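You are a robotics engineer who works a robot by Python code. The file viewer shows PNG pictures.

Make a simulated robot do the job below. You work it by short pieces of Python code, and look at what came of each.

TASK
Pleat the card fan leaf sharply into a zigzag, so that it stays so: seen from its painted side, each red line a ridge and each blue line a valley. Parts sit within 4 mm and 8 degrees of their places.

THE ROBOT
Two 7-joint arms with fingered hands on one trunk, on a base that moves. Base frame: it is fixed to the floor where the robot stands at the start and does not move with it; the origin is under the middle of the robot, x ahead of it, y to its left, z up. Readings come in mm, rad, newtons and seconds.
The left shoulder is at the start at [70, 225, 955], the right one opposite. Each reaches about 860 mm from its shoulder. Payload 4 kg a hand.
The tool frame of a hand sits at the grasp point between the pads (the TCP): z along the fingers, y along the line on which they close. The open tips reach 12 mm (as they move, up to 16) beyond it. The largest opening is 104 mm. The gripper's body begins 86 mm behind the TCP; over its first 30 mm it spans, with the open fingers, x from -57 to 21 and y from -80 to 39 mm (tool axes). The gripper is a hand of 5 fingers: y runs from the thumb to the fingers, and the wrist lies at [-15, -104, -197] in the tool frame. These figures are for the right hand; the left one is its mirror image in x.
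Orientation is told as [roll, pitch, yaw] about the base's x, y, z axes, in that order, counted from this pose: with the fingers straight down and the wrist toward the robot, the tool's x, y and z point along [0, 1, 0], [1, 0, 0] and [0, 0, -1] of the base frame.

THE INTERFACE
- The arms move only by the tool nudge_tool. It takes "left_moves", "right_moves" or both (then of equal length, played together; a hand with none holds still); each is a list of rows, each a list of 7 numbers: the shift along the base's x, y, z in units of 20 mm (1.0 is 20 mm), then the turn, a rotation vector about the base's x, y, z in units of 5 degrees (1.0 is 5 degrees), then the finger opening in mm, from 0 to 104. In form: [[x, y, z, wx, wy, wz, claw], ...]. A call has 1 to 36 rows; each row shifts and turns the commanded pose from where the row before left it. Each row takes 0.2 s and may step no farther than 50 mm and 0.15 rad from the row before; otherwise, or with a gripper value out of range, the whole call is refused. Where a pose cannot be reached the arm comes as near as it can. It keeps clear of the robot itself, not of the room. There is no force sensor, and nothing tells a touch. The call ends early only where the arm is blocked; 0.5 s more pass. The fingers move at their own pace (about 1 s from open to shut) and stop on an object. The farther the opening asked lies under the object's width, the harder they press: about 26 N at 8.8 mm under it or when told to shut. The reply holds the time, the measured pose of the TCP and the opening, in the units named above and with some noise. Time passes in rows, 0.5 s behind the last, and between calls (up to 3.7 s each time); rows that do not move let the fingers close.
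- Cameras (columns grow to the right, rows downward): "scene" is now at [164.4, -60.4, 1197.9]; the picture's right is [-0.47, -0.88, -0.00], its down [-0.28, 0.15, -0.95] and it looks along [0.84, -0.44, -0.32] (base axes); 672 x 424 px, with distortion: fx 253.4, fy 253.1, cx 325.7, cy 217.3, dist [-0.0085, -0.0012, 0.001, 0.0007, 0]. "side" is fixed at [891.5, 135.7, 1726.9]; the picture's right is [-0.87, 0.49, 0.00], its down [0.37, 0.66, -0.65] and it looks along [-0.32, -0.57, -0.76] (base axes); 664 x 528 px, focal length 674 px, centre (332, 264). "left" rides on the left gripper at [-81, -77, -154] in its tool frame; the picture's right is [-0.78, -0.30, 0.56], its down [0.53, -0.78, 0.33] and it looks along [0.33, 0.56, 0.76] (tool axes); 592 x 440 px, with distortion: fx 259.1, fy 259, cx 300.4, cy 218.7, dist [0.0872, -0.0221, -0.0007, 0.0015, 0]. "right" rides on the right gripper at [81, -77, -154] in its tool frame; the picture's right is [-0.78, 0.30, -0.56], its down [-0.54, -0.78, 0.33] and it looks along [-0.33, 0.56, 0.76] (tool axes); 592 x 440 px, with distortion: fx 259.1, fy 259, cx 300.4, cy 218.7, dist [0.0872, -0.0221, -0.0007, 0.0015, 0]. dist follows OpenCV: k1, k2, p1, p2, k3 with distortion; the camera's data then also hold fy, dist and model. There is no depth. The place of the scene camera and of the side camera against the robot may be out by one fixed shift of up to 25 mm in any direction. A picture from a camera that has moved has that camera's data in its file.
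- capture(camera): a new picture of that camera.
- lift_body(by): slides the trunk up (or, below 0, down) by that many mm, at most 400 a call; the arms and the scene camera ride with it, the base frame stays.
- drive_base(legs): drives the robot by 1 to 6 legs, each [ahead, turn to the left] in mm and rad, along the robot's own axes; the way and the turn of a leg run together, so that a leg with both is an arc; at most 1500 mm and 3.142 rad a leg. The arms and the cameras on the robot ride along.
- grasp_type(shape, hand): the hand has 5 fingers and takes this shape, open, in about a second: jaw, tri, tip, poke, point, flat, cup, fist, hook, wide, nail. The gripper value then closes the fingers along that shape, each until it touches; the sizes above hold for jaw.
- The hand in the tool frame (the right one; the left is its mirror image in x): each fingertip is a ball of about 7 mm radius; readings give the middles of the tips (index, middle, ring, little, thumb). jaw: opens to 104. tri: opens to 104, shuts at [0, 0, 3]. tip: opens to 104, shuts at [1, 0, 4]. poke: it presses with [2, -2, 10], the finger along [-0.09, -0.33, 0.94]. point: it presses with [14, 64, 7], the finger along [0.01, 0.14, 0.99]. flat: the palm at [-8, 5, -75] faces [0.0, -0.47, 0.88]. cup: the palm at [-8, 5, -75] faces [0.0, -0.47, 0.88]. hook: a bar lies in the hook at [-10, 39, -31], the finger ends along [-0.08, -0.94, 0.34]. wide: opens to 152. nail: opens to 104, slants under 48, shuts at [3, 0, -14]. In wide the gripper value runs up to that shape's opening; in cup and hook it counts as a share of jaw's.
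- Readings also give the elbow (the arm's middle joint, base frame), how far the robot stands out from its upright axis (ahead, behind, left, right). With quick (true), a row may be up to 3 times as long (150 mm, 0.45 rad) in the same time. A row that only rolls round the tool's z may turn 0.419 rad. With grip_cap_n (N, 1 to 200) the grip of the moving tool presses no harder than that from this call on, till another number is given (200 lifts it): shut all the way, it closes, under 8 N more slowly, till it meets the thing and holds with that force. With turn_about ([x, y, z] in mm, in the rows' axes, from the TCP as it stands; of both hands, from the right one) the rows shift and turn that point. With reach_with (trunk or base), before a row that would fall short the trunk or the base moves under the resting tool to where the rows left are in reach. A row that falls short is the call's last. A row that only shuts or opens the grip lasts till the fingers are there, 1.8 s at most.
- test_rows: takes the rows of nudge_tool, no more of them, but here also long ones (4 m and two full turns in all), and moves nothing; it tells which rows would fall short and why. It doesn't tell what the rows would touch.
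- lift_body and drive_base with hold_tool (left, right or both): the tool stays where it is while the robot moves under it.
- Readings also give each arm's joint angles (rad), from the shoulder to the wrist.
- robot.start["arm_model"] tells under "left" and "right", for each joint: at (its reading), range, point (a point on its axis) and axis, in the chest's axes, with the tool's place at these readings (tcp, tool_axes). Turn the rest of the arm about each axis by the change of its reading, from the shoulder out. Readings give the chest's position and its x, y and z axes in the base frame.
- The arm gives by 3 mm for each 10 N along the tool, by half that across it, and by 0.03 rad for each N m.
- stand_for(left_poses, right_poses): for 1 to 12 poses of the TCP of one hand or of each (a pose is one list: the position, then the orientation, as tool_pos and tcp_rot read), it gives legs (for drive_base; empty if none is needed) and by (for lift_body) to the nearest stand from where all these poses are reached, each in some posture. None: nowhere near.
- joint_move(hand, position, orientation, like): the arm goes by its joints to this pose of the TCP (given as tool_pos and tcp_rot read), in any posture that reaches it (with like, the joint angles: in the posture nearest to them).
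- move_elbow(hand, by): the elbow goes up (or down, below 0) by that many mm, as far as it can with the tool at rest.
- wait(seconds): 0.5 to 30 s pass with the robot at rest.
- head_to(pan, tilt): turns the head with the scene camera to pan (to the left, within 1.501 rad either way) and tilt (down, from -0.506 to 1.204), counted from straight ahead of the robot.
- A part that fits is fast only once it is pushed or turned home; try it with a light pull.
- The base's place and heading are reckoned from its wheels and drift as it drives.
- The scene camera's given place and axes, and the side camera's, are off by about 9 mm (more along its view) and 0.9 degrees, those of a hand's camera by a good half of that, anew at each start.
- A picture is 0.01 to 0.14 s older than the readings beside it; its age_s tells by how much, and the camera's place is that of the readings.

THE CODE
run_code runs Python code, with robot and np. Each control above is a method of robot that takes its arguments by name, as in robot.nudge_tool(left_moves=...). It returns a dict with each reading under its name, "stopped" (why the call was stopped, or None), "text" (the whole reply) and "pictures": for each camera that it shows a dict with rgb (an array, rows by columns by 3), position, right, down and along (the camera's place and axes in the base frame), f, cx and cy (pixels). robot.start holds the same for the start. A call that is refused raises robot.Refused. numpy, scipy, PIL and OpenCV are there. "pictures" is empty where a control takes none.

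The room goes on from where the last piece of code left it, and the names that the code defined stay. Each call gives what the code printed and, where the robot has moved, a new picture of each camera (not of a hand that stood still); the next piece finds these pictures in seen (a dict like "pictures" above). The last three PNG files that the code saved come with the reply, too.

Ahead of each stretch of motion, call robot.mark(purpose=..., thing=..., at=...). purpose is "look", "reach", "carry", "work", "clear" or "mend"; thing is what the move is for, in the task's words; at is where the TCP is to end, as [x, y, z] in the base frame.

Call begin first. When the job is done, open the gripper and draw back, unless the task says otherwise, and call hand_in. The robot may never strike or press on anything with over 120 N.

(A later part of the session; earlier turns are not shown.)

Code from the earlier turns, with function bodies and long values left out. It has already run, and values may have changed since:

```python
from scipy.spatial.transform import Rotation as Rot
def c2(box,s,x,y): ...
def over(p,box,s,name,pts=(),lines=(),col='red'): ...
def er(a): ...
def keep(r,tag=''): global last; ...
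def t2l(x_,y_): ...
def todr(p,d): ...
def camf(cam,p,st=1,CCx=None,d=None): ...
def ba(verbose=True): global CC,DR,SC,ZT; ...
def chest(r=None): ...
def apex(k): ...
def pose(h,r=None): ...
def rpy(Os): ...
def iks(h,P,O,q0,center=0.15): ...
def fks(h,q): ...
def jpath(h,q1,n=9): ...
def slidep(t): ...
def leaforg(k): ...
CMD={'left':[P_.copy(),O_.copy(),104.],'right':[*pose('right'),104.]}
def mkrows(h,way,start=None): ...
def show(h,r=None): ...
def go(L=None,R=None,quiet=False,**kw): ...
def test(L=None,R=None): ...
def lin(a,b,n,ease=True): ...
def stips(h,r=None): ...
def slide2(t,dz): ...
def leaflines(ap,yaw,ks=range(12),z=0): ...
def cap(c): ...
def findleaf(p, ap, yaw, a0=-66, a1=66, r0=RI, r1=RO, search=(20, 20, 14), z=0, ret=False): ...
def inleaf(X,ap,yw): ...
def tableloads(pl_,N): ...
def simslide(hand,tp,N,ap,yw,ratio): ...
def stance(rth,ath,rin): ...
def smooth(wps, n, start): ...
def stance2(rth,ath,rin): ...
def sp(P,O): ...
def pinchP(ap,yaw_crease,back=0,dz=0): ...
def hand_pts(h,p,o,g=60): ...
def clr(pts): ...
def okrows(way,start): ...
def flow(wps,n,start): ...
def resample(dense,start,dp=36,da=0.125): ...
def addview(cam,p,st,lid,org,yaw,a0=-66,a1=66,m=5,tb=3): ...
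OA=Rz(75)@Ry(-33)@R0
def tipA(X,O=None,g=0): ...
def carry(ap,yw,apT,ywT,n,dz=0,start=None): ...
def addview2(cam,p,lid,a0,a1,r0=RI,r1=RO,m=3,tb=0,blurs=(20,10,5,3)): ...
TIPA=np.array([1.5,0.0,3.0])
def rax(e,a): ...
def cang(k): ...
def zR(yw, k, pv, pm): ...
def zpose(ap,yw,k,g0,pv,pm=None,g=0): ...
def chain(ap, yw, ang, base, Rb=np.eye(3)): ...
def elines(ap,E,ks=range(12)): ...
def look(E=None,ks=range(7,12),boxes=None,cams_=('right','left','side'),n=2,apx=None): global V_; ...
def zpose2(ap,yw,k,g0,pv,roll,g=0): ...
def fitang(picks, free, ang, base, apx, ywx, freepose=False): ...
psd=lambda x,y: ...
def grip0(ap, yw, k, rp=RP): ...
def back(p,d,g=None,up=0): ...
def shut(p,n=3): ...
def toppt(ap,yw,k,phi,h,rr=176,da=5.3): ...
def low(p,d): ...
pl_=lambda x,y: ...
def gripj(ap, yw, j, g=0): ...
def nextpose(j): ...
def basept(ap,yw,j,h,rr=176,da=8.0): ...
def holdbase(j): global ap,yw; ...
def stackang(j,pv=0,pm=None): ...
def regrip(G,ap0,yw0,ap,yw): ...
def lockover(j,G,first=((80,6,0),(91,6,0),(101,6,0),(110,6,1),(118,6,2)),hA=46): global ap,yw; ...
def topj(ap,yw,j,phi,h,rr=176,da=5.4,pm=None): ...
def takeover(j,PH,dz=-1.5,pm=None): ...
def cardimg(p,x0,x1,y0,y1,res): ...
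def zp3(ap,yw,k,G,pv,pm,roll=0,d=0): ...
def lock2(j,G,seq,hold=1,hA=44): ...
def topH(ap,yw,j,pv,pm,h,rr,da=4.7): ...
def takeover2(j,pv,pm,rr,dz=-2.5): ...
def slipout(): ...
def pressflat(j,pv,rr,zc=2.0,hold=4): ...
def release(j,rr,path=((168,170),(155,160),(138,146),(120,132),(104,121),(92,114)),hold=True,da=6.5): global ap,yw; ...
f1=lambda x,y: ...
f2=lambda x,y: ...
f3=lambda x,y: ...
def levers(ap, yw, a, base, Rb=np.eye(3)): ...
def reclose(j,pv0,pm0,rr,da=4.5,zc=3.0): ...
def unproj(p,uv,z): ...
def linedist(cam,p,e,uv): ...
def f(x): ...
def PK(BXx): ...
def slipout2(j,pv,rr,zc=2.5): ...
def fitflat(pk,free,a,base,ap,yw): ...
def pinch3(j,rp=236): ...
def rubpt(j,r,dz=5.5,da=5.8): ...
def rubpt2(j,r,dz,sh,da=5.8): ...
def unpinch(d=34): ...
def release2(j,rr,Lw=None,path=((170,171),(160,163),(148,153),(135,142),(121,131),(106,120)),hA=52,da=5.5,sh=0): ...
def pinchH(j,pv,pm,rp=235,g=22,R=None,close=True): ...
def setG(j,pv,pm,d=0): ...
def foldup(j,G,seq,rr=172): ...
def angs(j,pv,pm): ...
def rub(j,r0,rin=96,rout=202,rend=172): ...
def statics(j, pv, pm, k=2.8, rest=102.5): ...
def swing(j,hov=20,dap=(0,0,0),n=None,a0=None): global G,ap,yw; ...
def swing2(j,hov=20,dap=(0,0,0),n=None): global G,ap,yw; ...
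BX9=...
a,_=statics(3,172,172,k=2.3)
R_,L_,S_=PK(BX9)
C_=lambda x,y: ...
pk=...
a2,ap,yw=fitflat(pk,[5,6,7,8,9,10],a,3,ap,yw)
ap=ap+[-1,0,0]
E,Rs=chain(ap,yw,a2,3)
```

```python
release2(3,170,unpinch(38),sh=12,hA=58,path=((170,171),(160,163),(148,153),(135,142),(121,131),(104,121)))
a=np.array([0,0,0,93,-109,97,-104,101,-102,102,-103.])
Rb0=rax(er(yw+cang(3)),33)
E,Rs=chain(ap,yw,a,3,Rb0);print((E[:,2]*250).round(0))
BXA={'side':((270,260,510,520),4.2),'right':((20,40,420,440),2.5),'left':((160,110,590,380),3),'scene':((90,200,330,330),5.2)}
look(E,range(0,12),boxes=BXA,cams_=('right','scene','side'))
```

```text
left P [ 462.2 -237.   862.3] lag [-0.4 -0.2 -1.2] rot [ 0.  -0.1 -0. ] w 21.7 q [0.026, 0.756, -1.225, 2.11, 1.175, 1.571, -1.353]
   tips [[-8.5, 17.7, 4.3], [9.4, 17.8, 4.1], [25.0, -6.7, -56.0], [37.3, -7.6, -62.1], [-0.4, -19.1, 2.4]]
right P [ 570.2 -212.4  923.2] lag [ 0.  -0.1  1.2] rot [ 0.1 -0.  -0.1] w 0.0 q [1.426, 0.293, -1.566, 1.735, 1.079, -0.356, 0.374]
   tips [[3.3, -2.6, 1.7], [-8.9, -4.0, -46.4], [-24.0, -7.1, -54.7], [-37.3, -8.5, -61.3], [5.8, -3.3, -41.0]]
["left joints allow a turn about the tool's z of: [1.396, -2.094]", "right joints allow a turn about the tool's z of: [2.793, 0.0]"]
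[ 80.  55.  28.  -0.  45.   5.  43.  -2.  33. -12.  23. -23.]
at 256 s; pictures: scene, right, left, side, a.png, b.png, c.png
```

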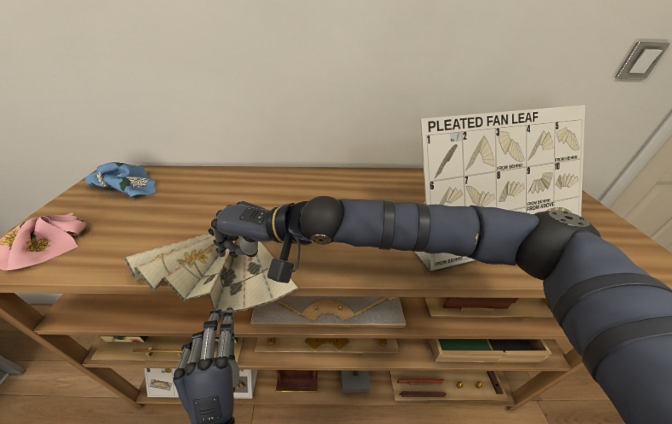

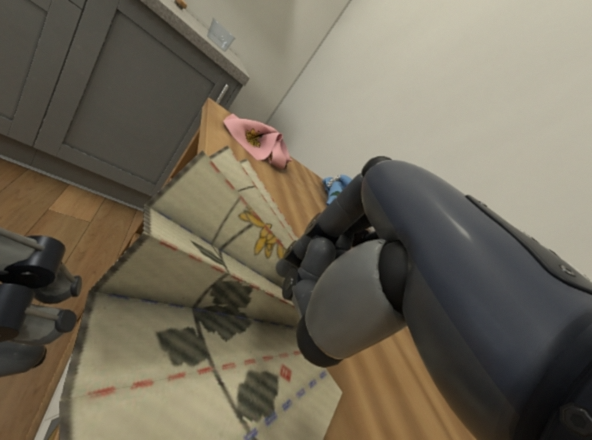

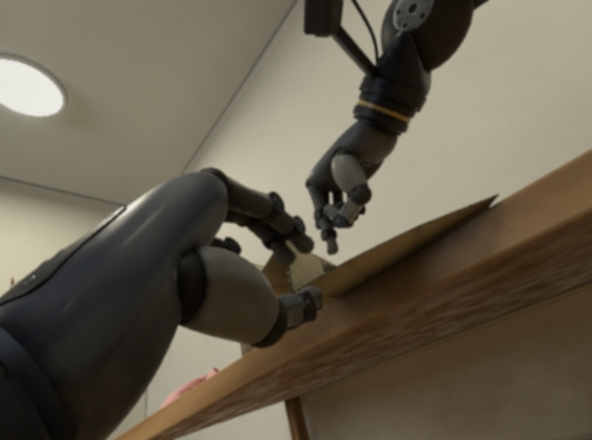

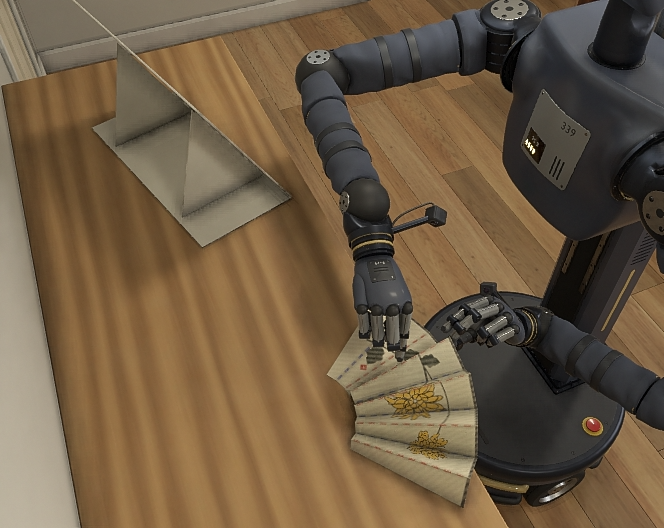

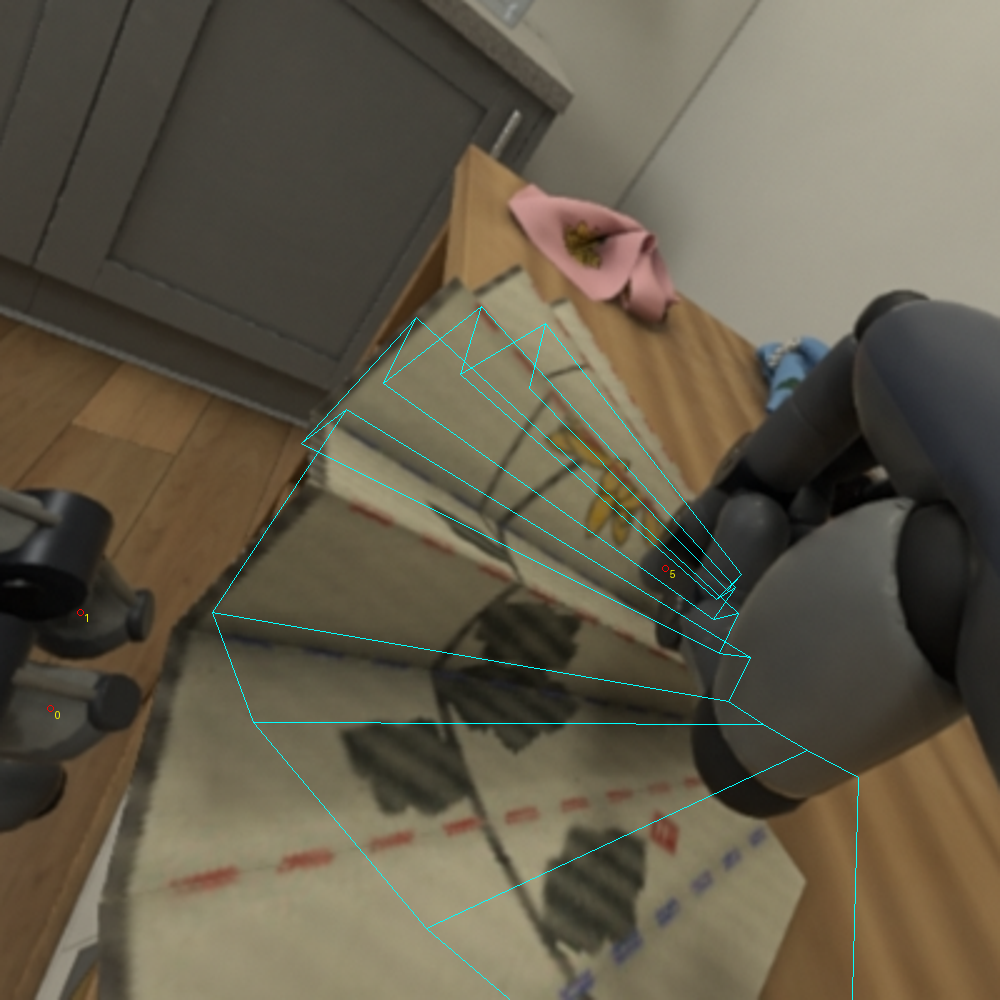

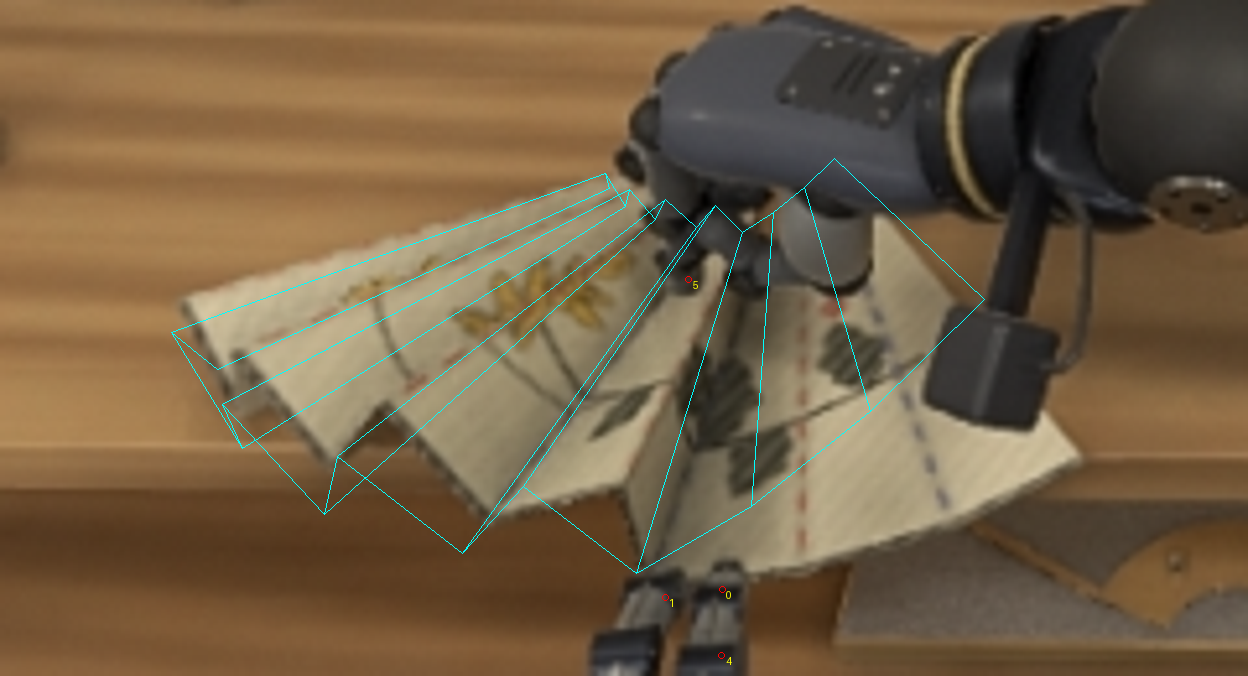

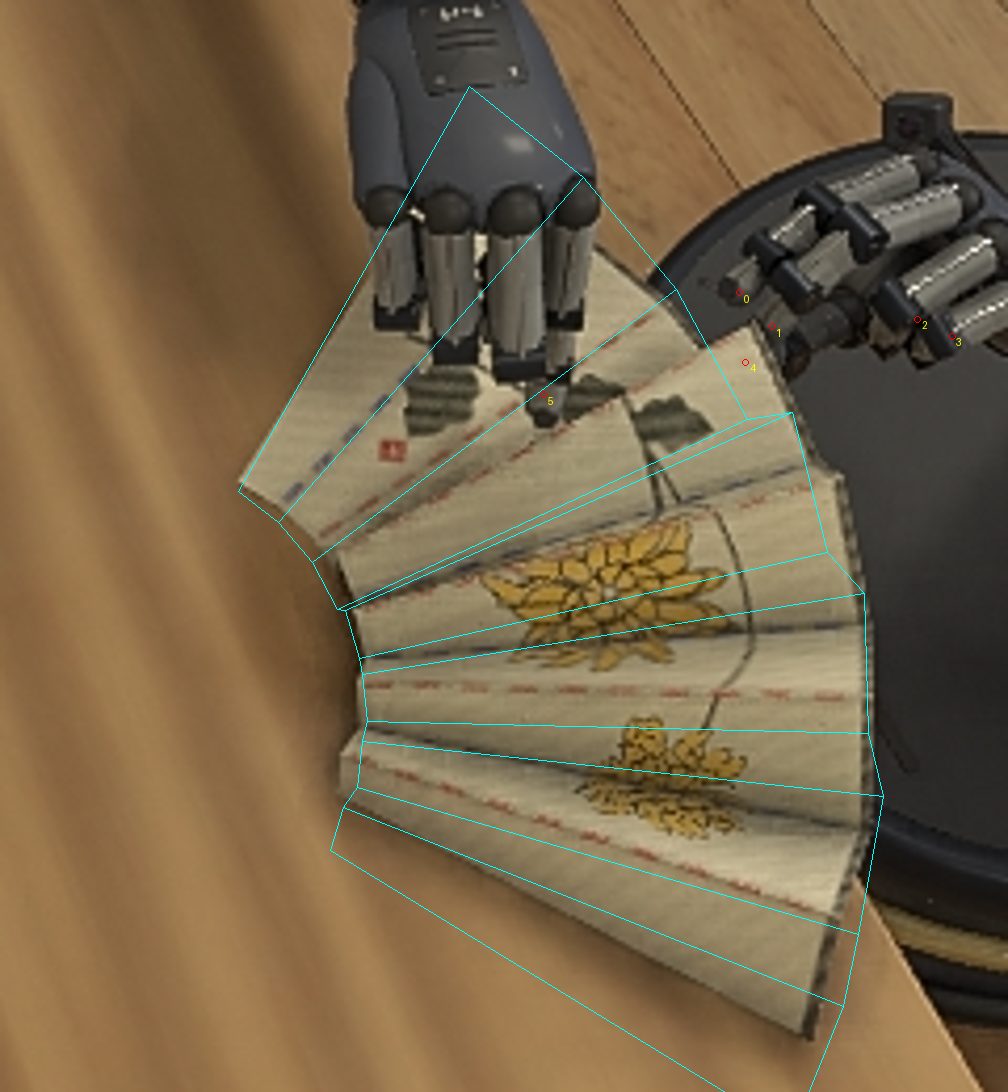

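```python
R_,L_,S_=PK(BXA);C_=lambda x,y:c2(*BXA['scene'],x,y)
pk=[(V_['right'],3,250,R_(175,627)),(V_['right'],2,250,R_(99,902)),(V_['right'],0,85,R_(807,881)),(V_['right'],4,250,R_(303,481)),(V_['right'],5,250,R_(311,417)),(V_['right'],6,250,R_(458,278)),(V_['right'],8,250,R_(520,265)),(V_['right'],10,250,R_(564,299)),
(V_['side'],0,85,S_(240,480)),(V_['side'],4,250,S_(758,320)),(V_['side'],6,250,S_(846,480)),(V_['side'],8,250,S_(875,696)),(V_['side'],7,250,S_(871,622)),(V_['side'],9,250,S_(872,833)),(V_['side'],11,250,S_(813,1042)),(V_['side'],10,250,S_(838,923)),(V_['side'],11,85,S_(340,800)),
(V_['scene'],4,250,C_(617,491)),(V_['scene'],5,250,C_(493,521)),(V_['scene'],6,250,C_(386,410)),(V_['scene'],7,250,C_(326,468)),(V_['scene'],8,250,C_(236,352)),(V_['scene'],10,250,C_(180,300)),(V_['scene'],0,250,C_(1085,461))]
a=np.array([0,0,0,100,-115,88,-112,98,-108,102,-103.])
a2,ap,yw=fitflat(pk,[3,4,5,6,7,8,9,10],a,3,ap,yw);print(ap,yw,inleaf(stips('right'),ap,yw)[0].round(1),inleaf(stips('left'),ap,yw).round(1))
E,Rs=chain(ap,yw,a2,3);print((E[3:,2]*250).round(0),levers(ap,yw,a2,3))
```

```text
angles [  95.2 -117.    80.1 -104.2   89.4 -101.8   98.2 -101.9   -4.8  -12.3
   -0.2    0.    -0.4   -1.9] res [-0.7 -0.5  0.2  0.1  1.1  0.2  1.3  0.1 -1.1 -1.1 -2.3 -1.2 -0.6 -1.2
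  0.1 -0.1 -1.3  1.  -1.4  0.4 -1.5 -1.  -0.9  0.3 -0.6  1.1 -1.  -0.1
 -0.8 -0.2  0.3  0.2 -1.3 -1.2  0.7 -0.6 -0.5  0.6 -0.9 -0.7  0.7  0.4
 -0.8 -0.1 -0.5  0.4 -0.7  0.6]
[ 728.94912205 -203.63672663  861.5       ] -208.49911098913216 [162.6  31.7  58.9] [[264.3  37.4  18.5]
 [265.3  33.6  18.6]
 [326.6  31.7  -6. ]
 [334.2  29.7  -6.9]
 [266.4  35.7 -18.3]]
[ 0. 52. 32. 74. 35. 66. 19. 46. -3.] {3: -15.210255695864404, 4: -15.433867462063658, 5: -10.552746879600061, 6: -7.479581872825253, 7: -5.062872559021333, 8: -2.344082169590395, 9: -1.4184004627249165, 10: -0.15580960549143677}
at 256 s; pictures: none, as the robot has not moved
```

```python
ap=ap+[-1,0,0]
G=pinchH(4,0,0,g=20,rp=234)
E,Rs=chain(ap,yw,a2,3)
look(E,range(0,12),boxes=BXA,cams_=('right','left','side'))
```

```text
left P [ 493.4 -234.4  861.6] lag [0.4 0.6 0.6] rot [-0.  -0.   0.1] w 0.3 q [0.077, 0.757, -1.187, 2.073, 1.236, 1.517, -1.295]
   tips [[-7.9, 6.0, 2.6], [10.2, 6.1, 2.9], [24.9, -7.3, -61.6], [35.6, -7.4, -66.9], [0.0, -4.1, 2.2]]
["left joints allow a turn about the tool's z of: [1.571, -2.443]"]
[[234.   37.9   6.1]
 [233.9  33.5   6.2]
 [299.3  31.3  -7.3]
 [305.6  29.3  -7.4]
 [234.3  36.   -4. ]]
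at 260 s; pictures: scene, left, side, a.png, b.png, c.png
```

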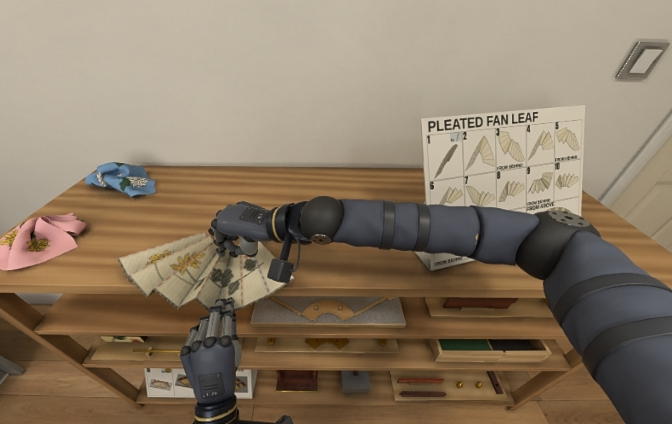

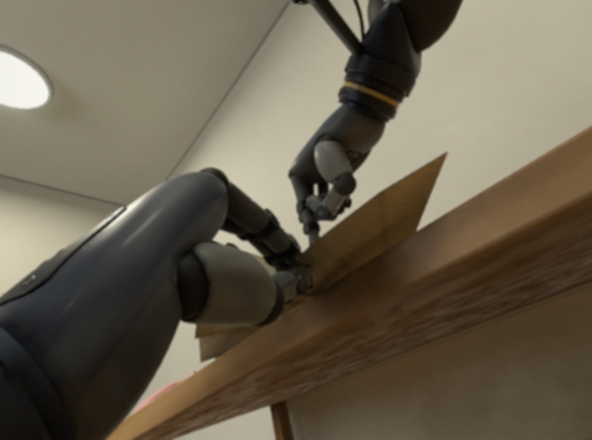

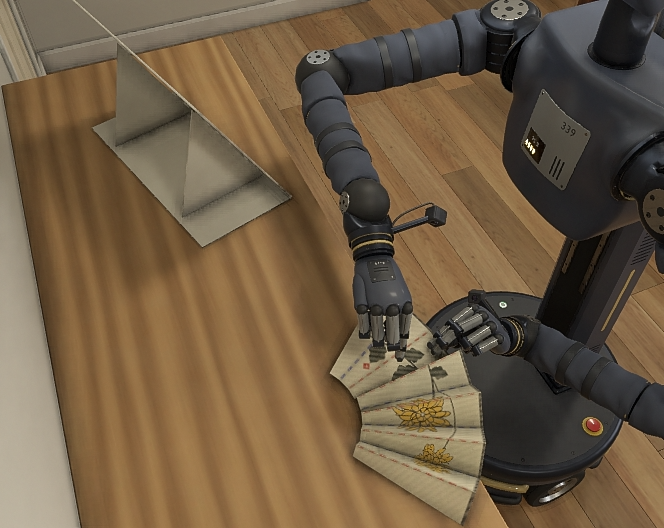

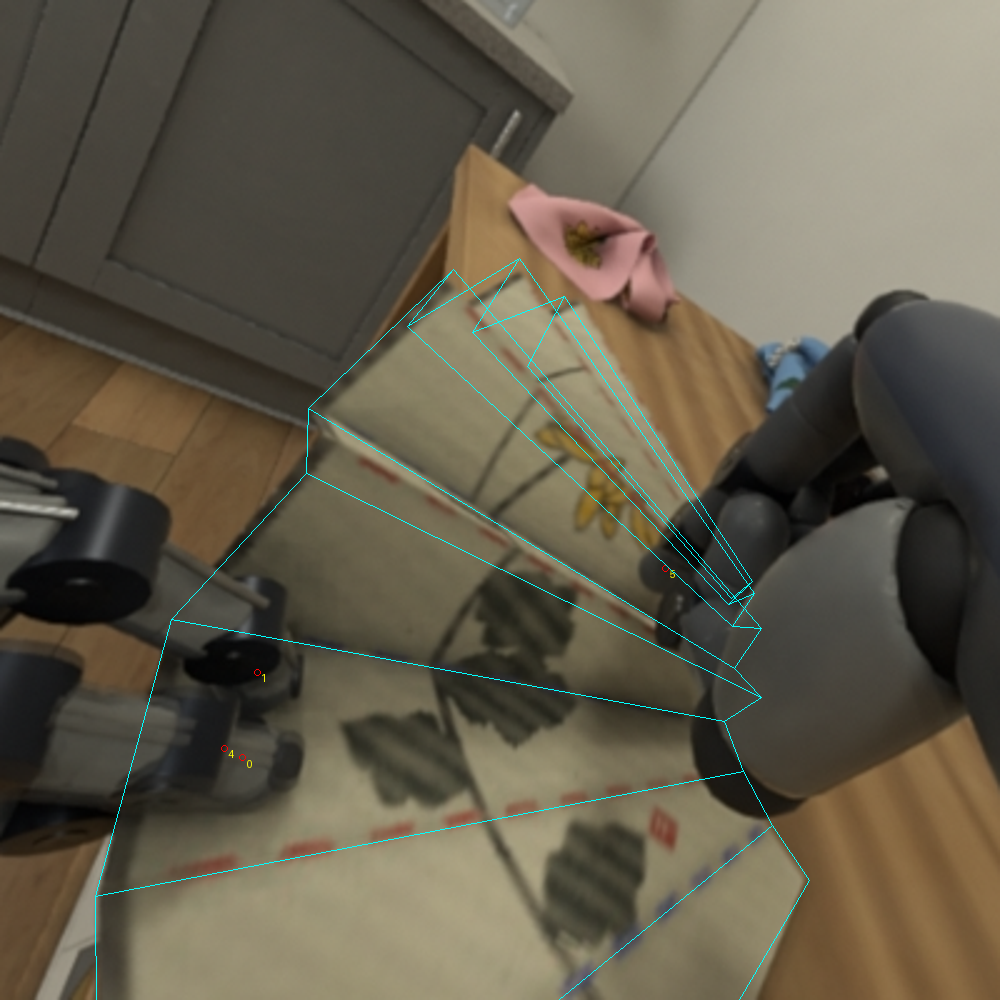

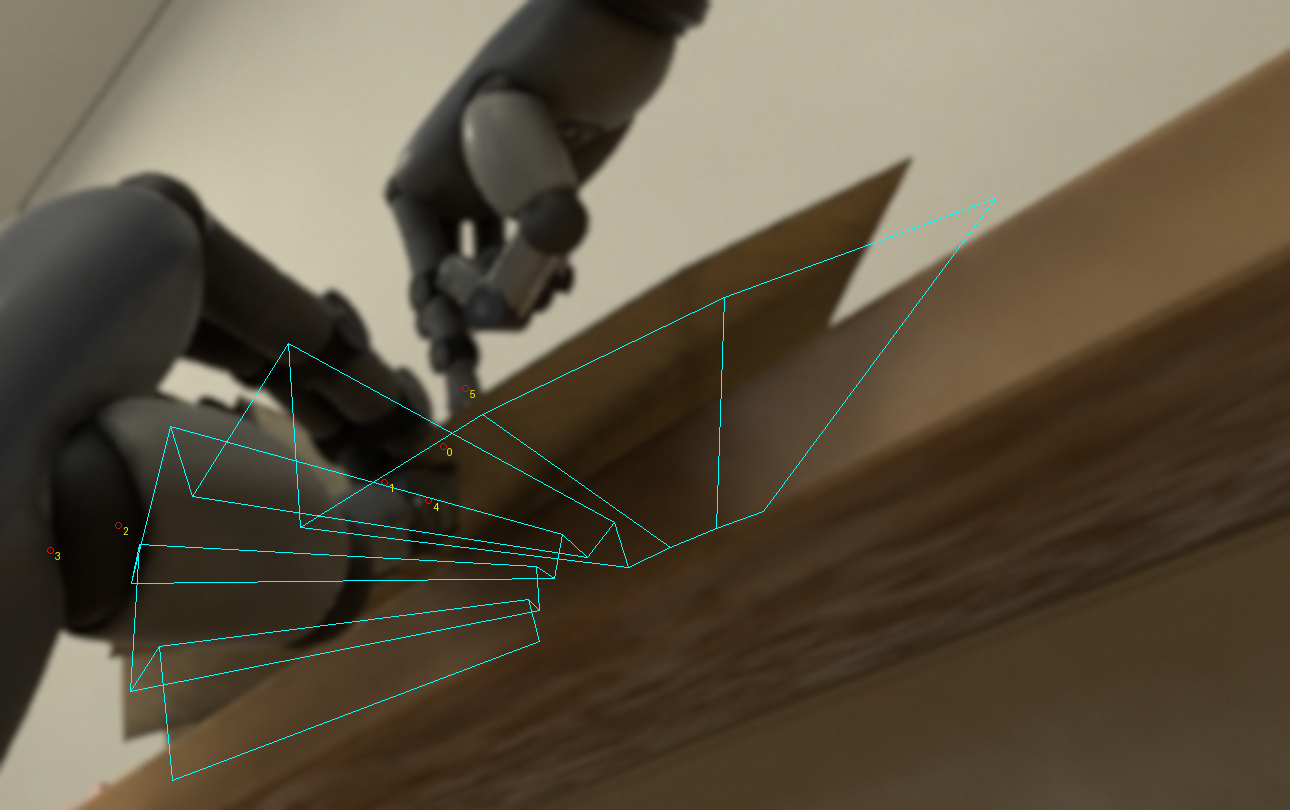

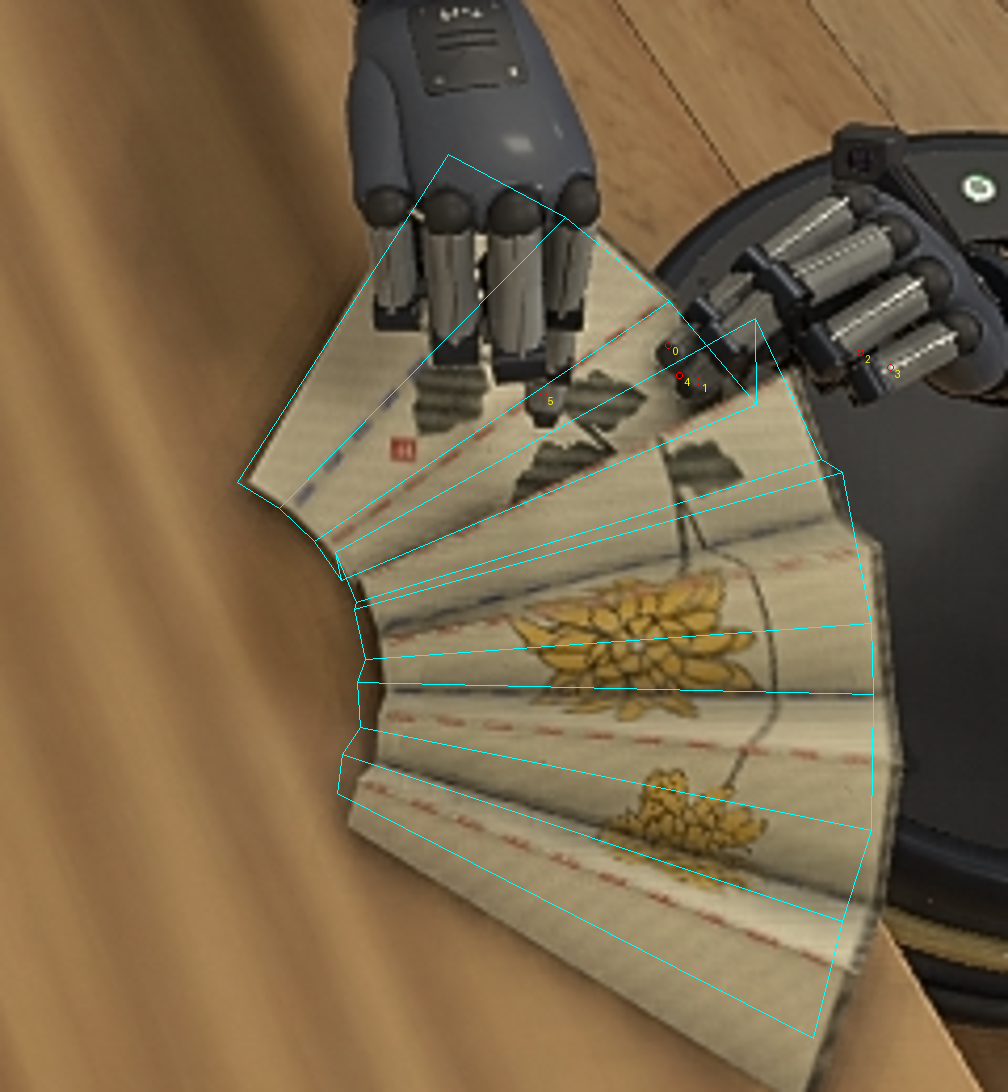

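```python
over(V_['scene'],*BXA['scene'],'a.png');
pk=[(V_['right'],2,250,R_(98,880)),(V_['right'],0,85,R_(806,880)),(V_['right'],4,250,R_(322,430)),(V_['right'],6,250,R_(448,285)),(V_['right'],8,250,R_(522,276)),(V_['right'],10,250,R_(579,300)),
(V_['side'],0,85,S_(251,484)),(V_['side'],4,250,S_(798,368)),(V_['side'],6,250,S_(882,545)),(V_['side'],8,250,S_(903,765)),(V_['side'],7,250,S_(891,691)),(V_['side'],9,250,S_(886,915)),(V_['side'],10,250,S_(862,977)),(V_['side'],11,85,S_(348,827)),(V_['side'],11,250,(462.5,523.5)),
(V_['left'],0,250,L_(913,156)),(V_['left'],1,250,L_(683,268))]
a3_,p2,Rb=fitang(pk,[3,4,5,6,7,8,9,10],a2,3,ap,yw,freepose=np.array([.05,.05,.5,.1,.1,.1]));print(p2,np.degrees(Rot.from_matrix(Rb).as_rotvec()))
E,Rs=chain(p2,yw,a3_,3,Rb);print((E[:,2]*250).round(0))
over(V_['scene'],*BXA['scene'],'a.png',(),elines(p2,E));
```

```text
angles [ 8.260e+01 -9.720e+01  7.690e+01 -1.027e+02  9.220e+01 -9.560e+01
  1.017e+02 -1.074e+02 -2.200e+00  5.300e+00 -6.000e+00 -8.300e+00
  1.000e-01  1.000e+00] res [ 0.2 -3.1 -0.7 -8.  -8.4 -0.1 -0.7 -6.4 -3.1 -2.5 -1.  -1.5 -1.2  1.3
 -2.4  0.5 -3.4 -0.1 -4.4  0.6 -0.8  0.7 -3.4 -0.4 -5.8  0.4 -1.8 -0.3
 -1.7 -0.8  1.5 -0.5  0.8 -0.6]
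[ 725.73266611 -198.30416398  855.49567769] [-8.25920214  0.12398994  0.97464415]
[23. 16.  9.  2. 52. 31. 71. 30. 61. 17. 51.  3.]
at 260 s; pictures: a.png
```

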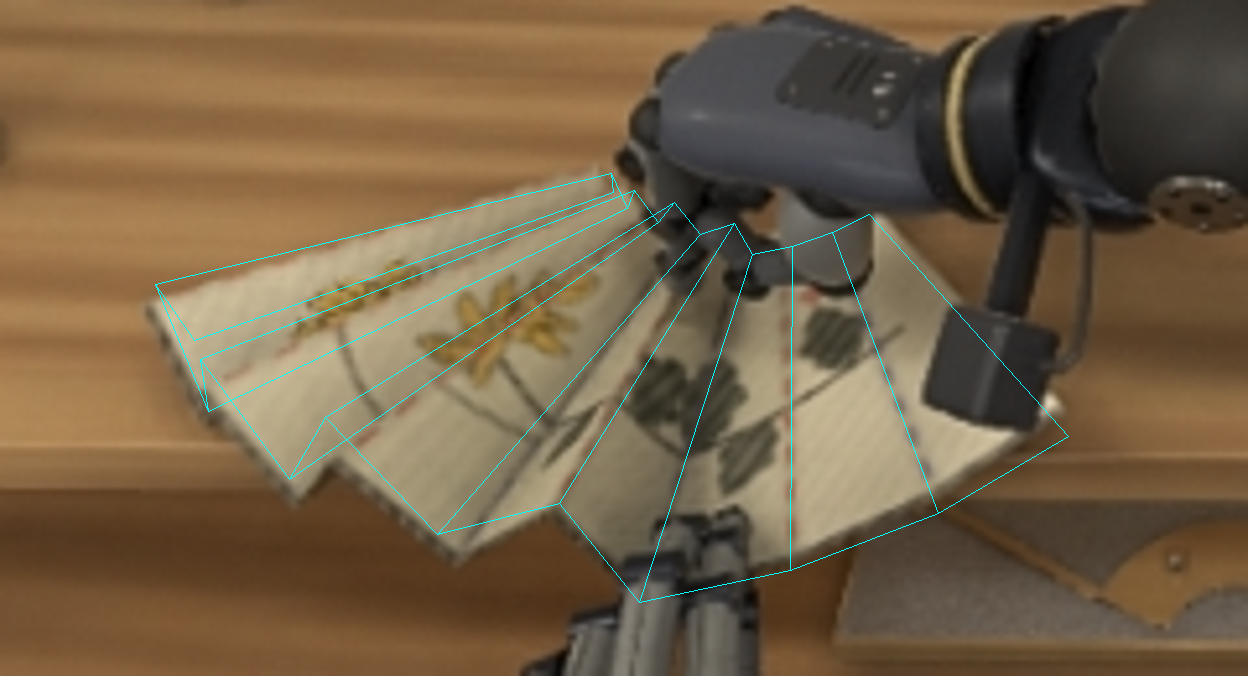

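```python
pk2=pk+[(V_['scene'],4,250,C_(556,513)),(V_['scene'],5,250,C_(455,567)),(V_['scene'],6,250,C_(333,470)),(V_['scene'],7,250,C_(297,507)),(V_['scene'],10,250,C_(146,305)),(V_['scene'],0,250,C_(1065,410))]
pk2=[p for i,p in enumerate(pk2) if i not in (1,)]
a3_,p2,Rb=fitang(pk2,[1,2,3,4,5,6,7,8,9,10],a2,3,ap,yw,freepose=np.array([.05,.05,.2,.1,.1,.1]));print(p2,np.degrees(Rot.from_matrix(Rb).as_rotvec()))
E,Rs=chain(p2,yw,a3_,3,Rb);print((E[:,2]*250).round(0))
look(E,range(0,12),boxes=BXA,cams_=('right','scene','side'),apx=p2,n=3)
```

```text
angles [  -2.8    5.7   79.9 -107.6   85.3  -99.6   91.2  -94.4   99.8 -105.9
   -2.2    8.2   -2.5   -5.3   -0.5    1.6] res [  0.1   0.1  -9.4  -1.3 -12.4  -0.7 -11.   -0.7  -5.9  -1.6  -1.    1.6
  -2.    0.2  -2.   -0.   -1.9   0.1  -0.1   1.1  -1.8  -0.2  -2.5   0.3
  -0.5   0.5   0.3  -0.1  -0.5   0.2   0.3  -0.3   0.2  -1.7  -0.2  -2.6
   0.4  -4.7   0.1  -1.4   0.7  -0.8   0.3   4.1]
[ 725.74989471 -195.4346503   859.0341456 ] [-5.32121686 -0.53017555  1.559136  ]
[20. 13.  3. -1. 49. 20. 59. 19. 52.  8. 44. -3.]
at 260 s; pictures: a.png, b.png, c.png
```

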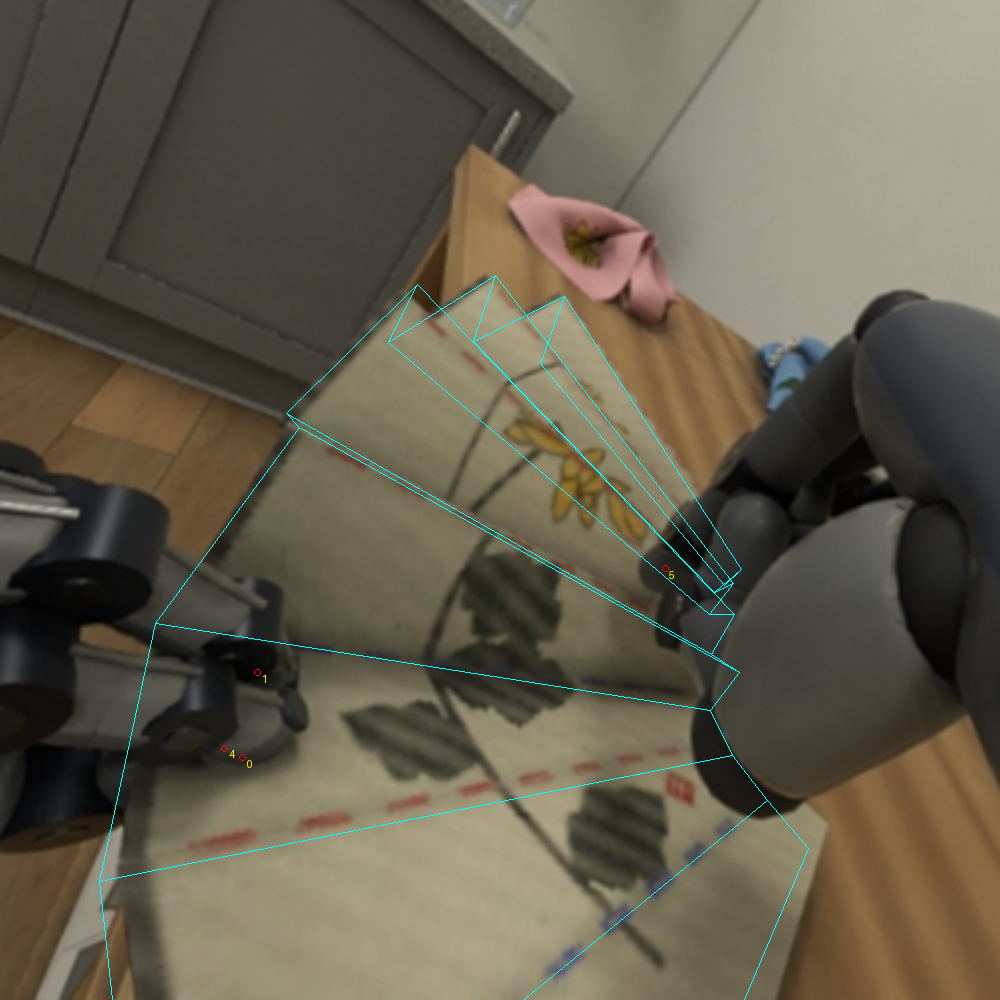

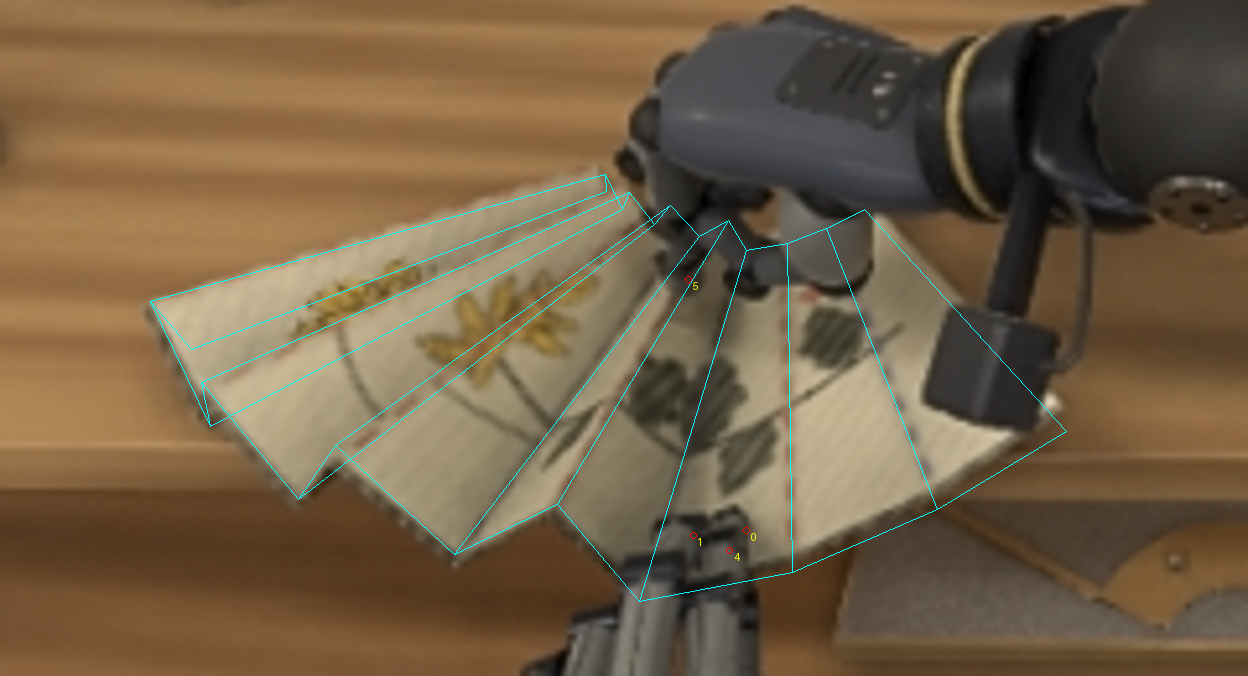

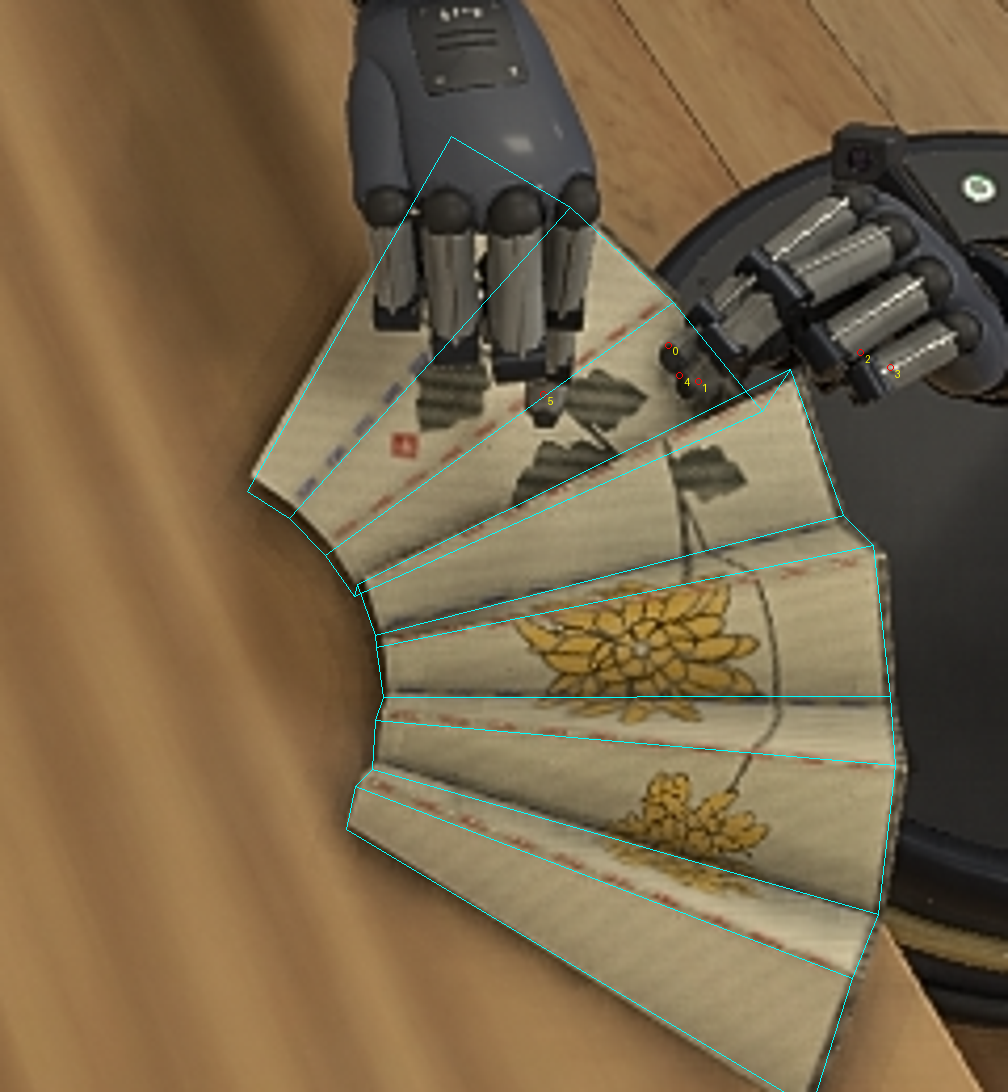

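```python
r=robot.capture(camera='left');print(r.get('time_s'),r.get('left_fingertips'),r.get('left_grip_width'),r.get('left_tool_pos'))
look(None,boxes={**BXA,'left':((160,110,590,380),3)},cams_=('right','left','side'),n=3)
```

```text
None None None None
at 260 s; pictures: a.png, b.png, c.png
```

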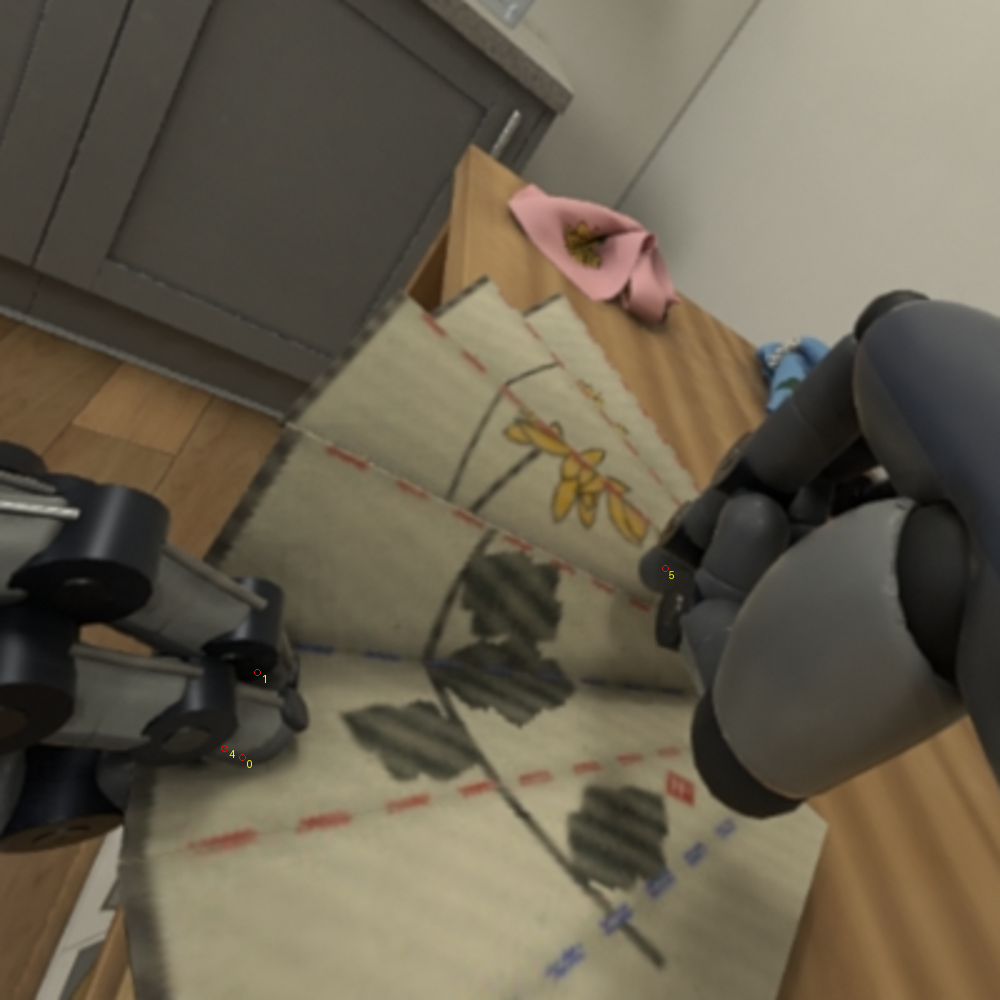

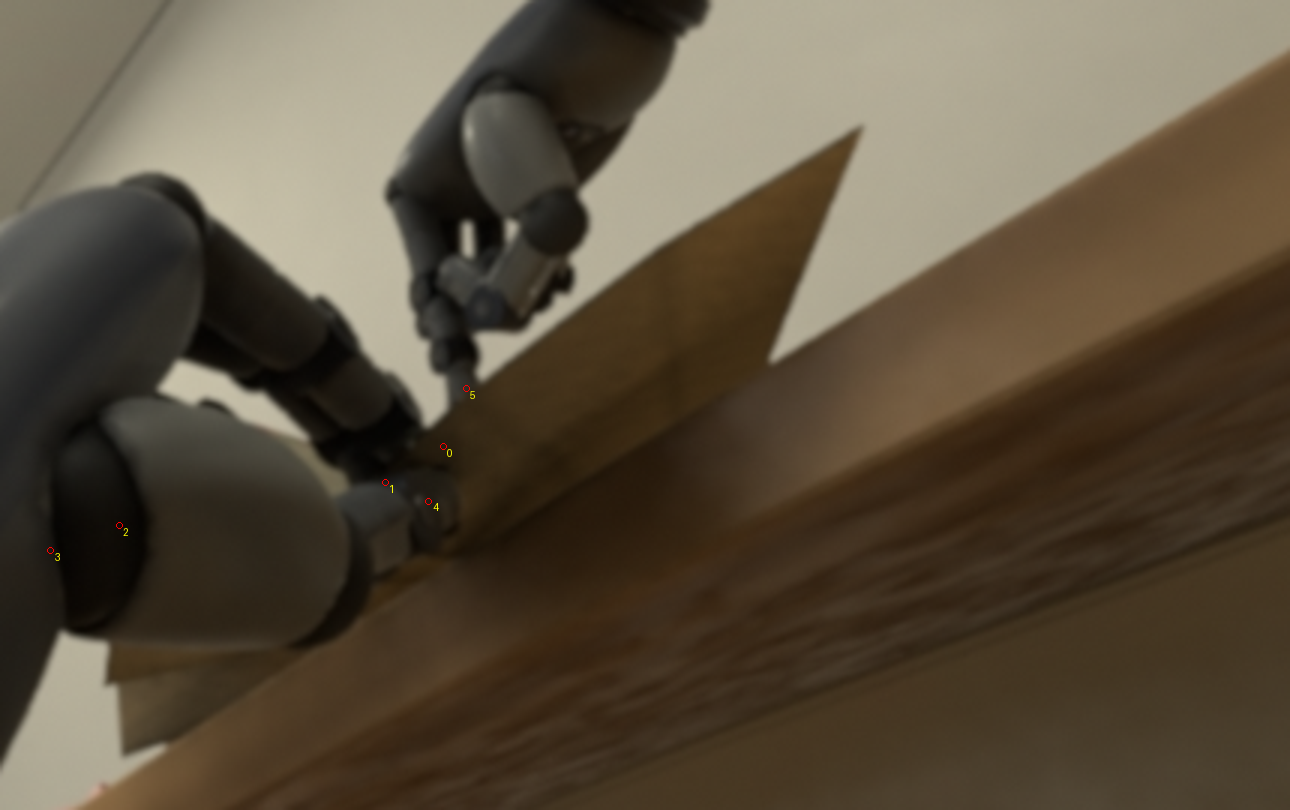

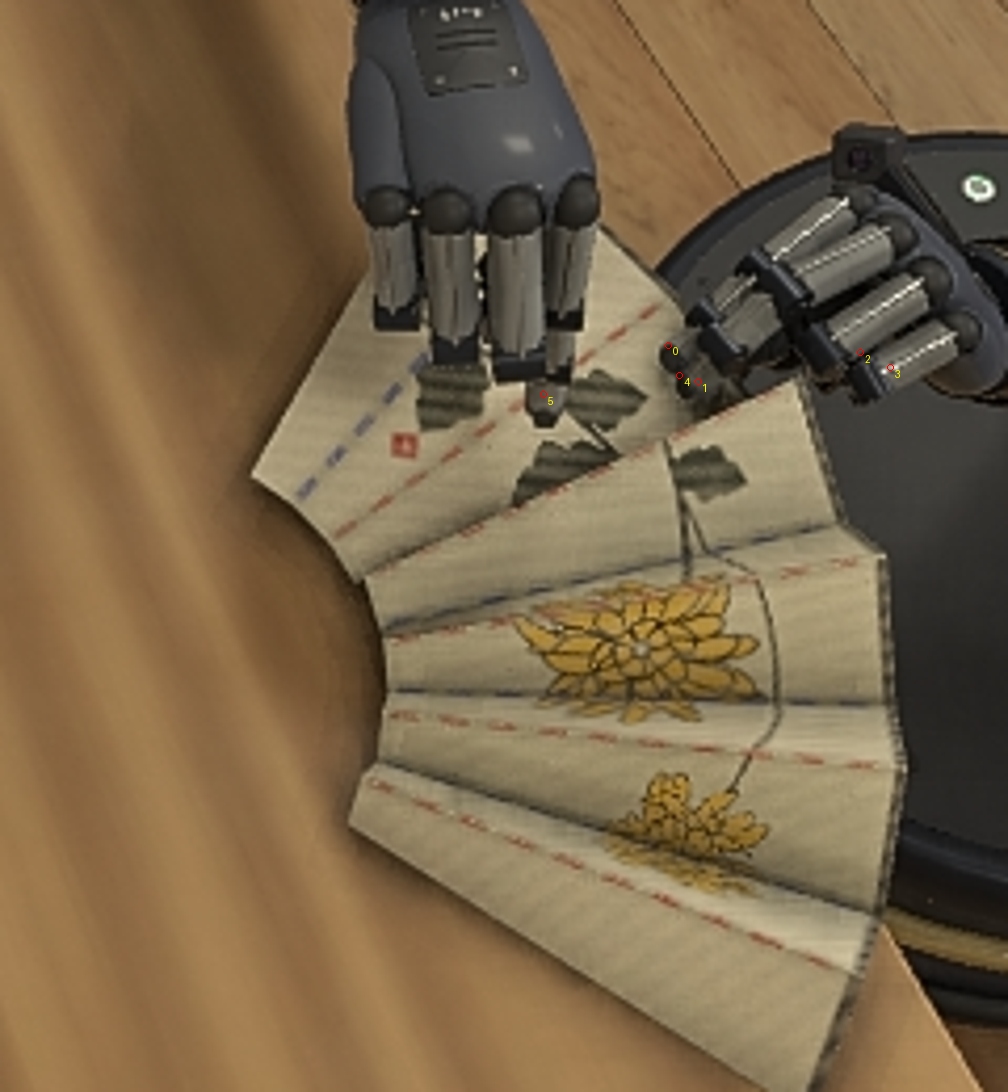

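```python
keep(robot.wait(seconds=0.5));show('left')
look(None,boxes={**BXA,'left':((160,110,590,380),3)},cams_=('right','left','scene'),n=3)
```

```text
left P [ 493.4 -234.8  861.8] lag [0.3 0.2 0.8] rot [ 0.  -0.2  0.3] w 0.6 q [0.077, 0.757, -1.187, 2.073, 1.236, 1.515, -1.295]
   tips [[-2.3, 7.0, 2.4], [9.9, 3.8, 2.0], [24.6, -5.6, -64.9], [37.1, -6.3, -69.8], [-1.3, -3.9, 1.8]]
at 261 s; pictures: scene, left, side, a.png, b.png, c.png
```

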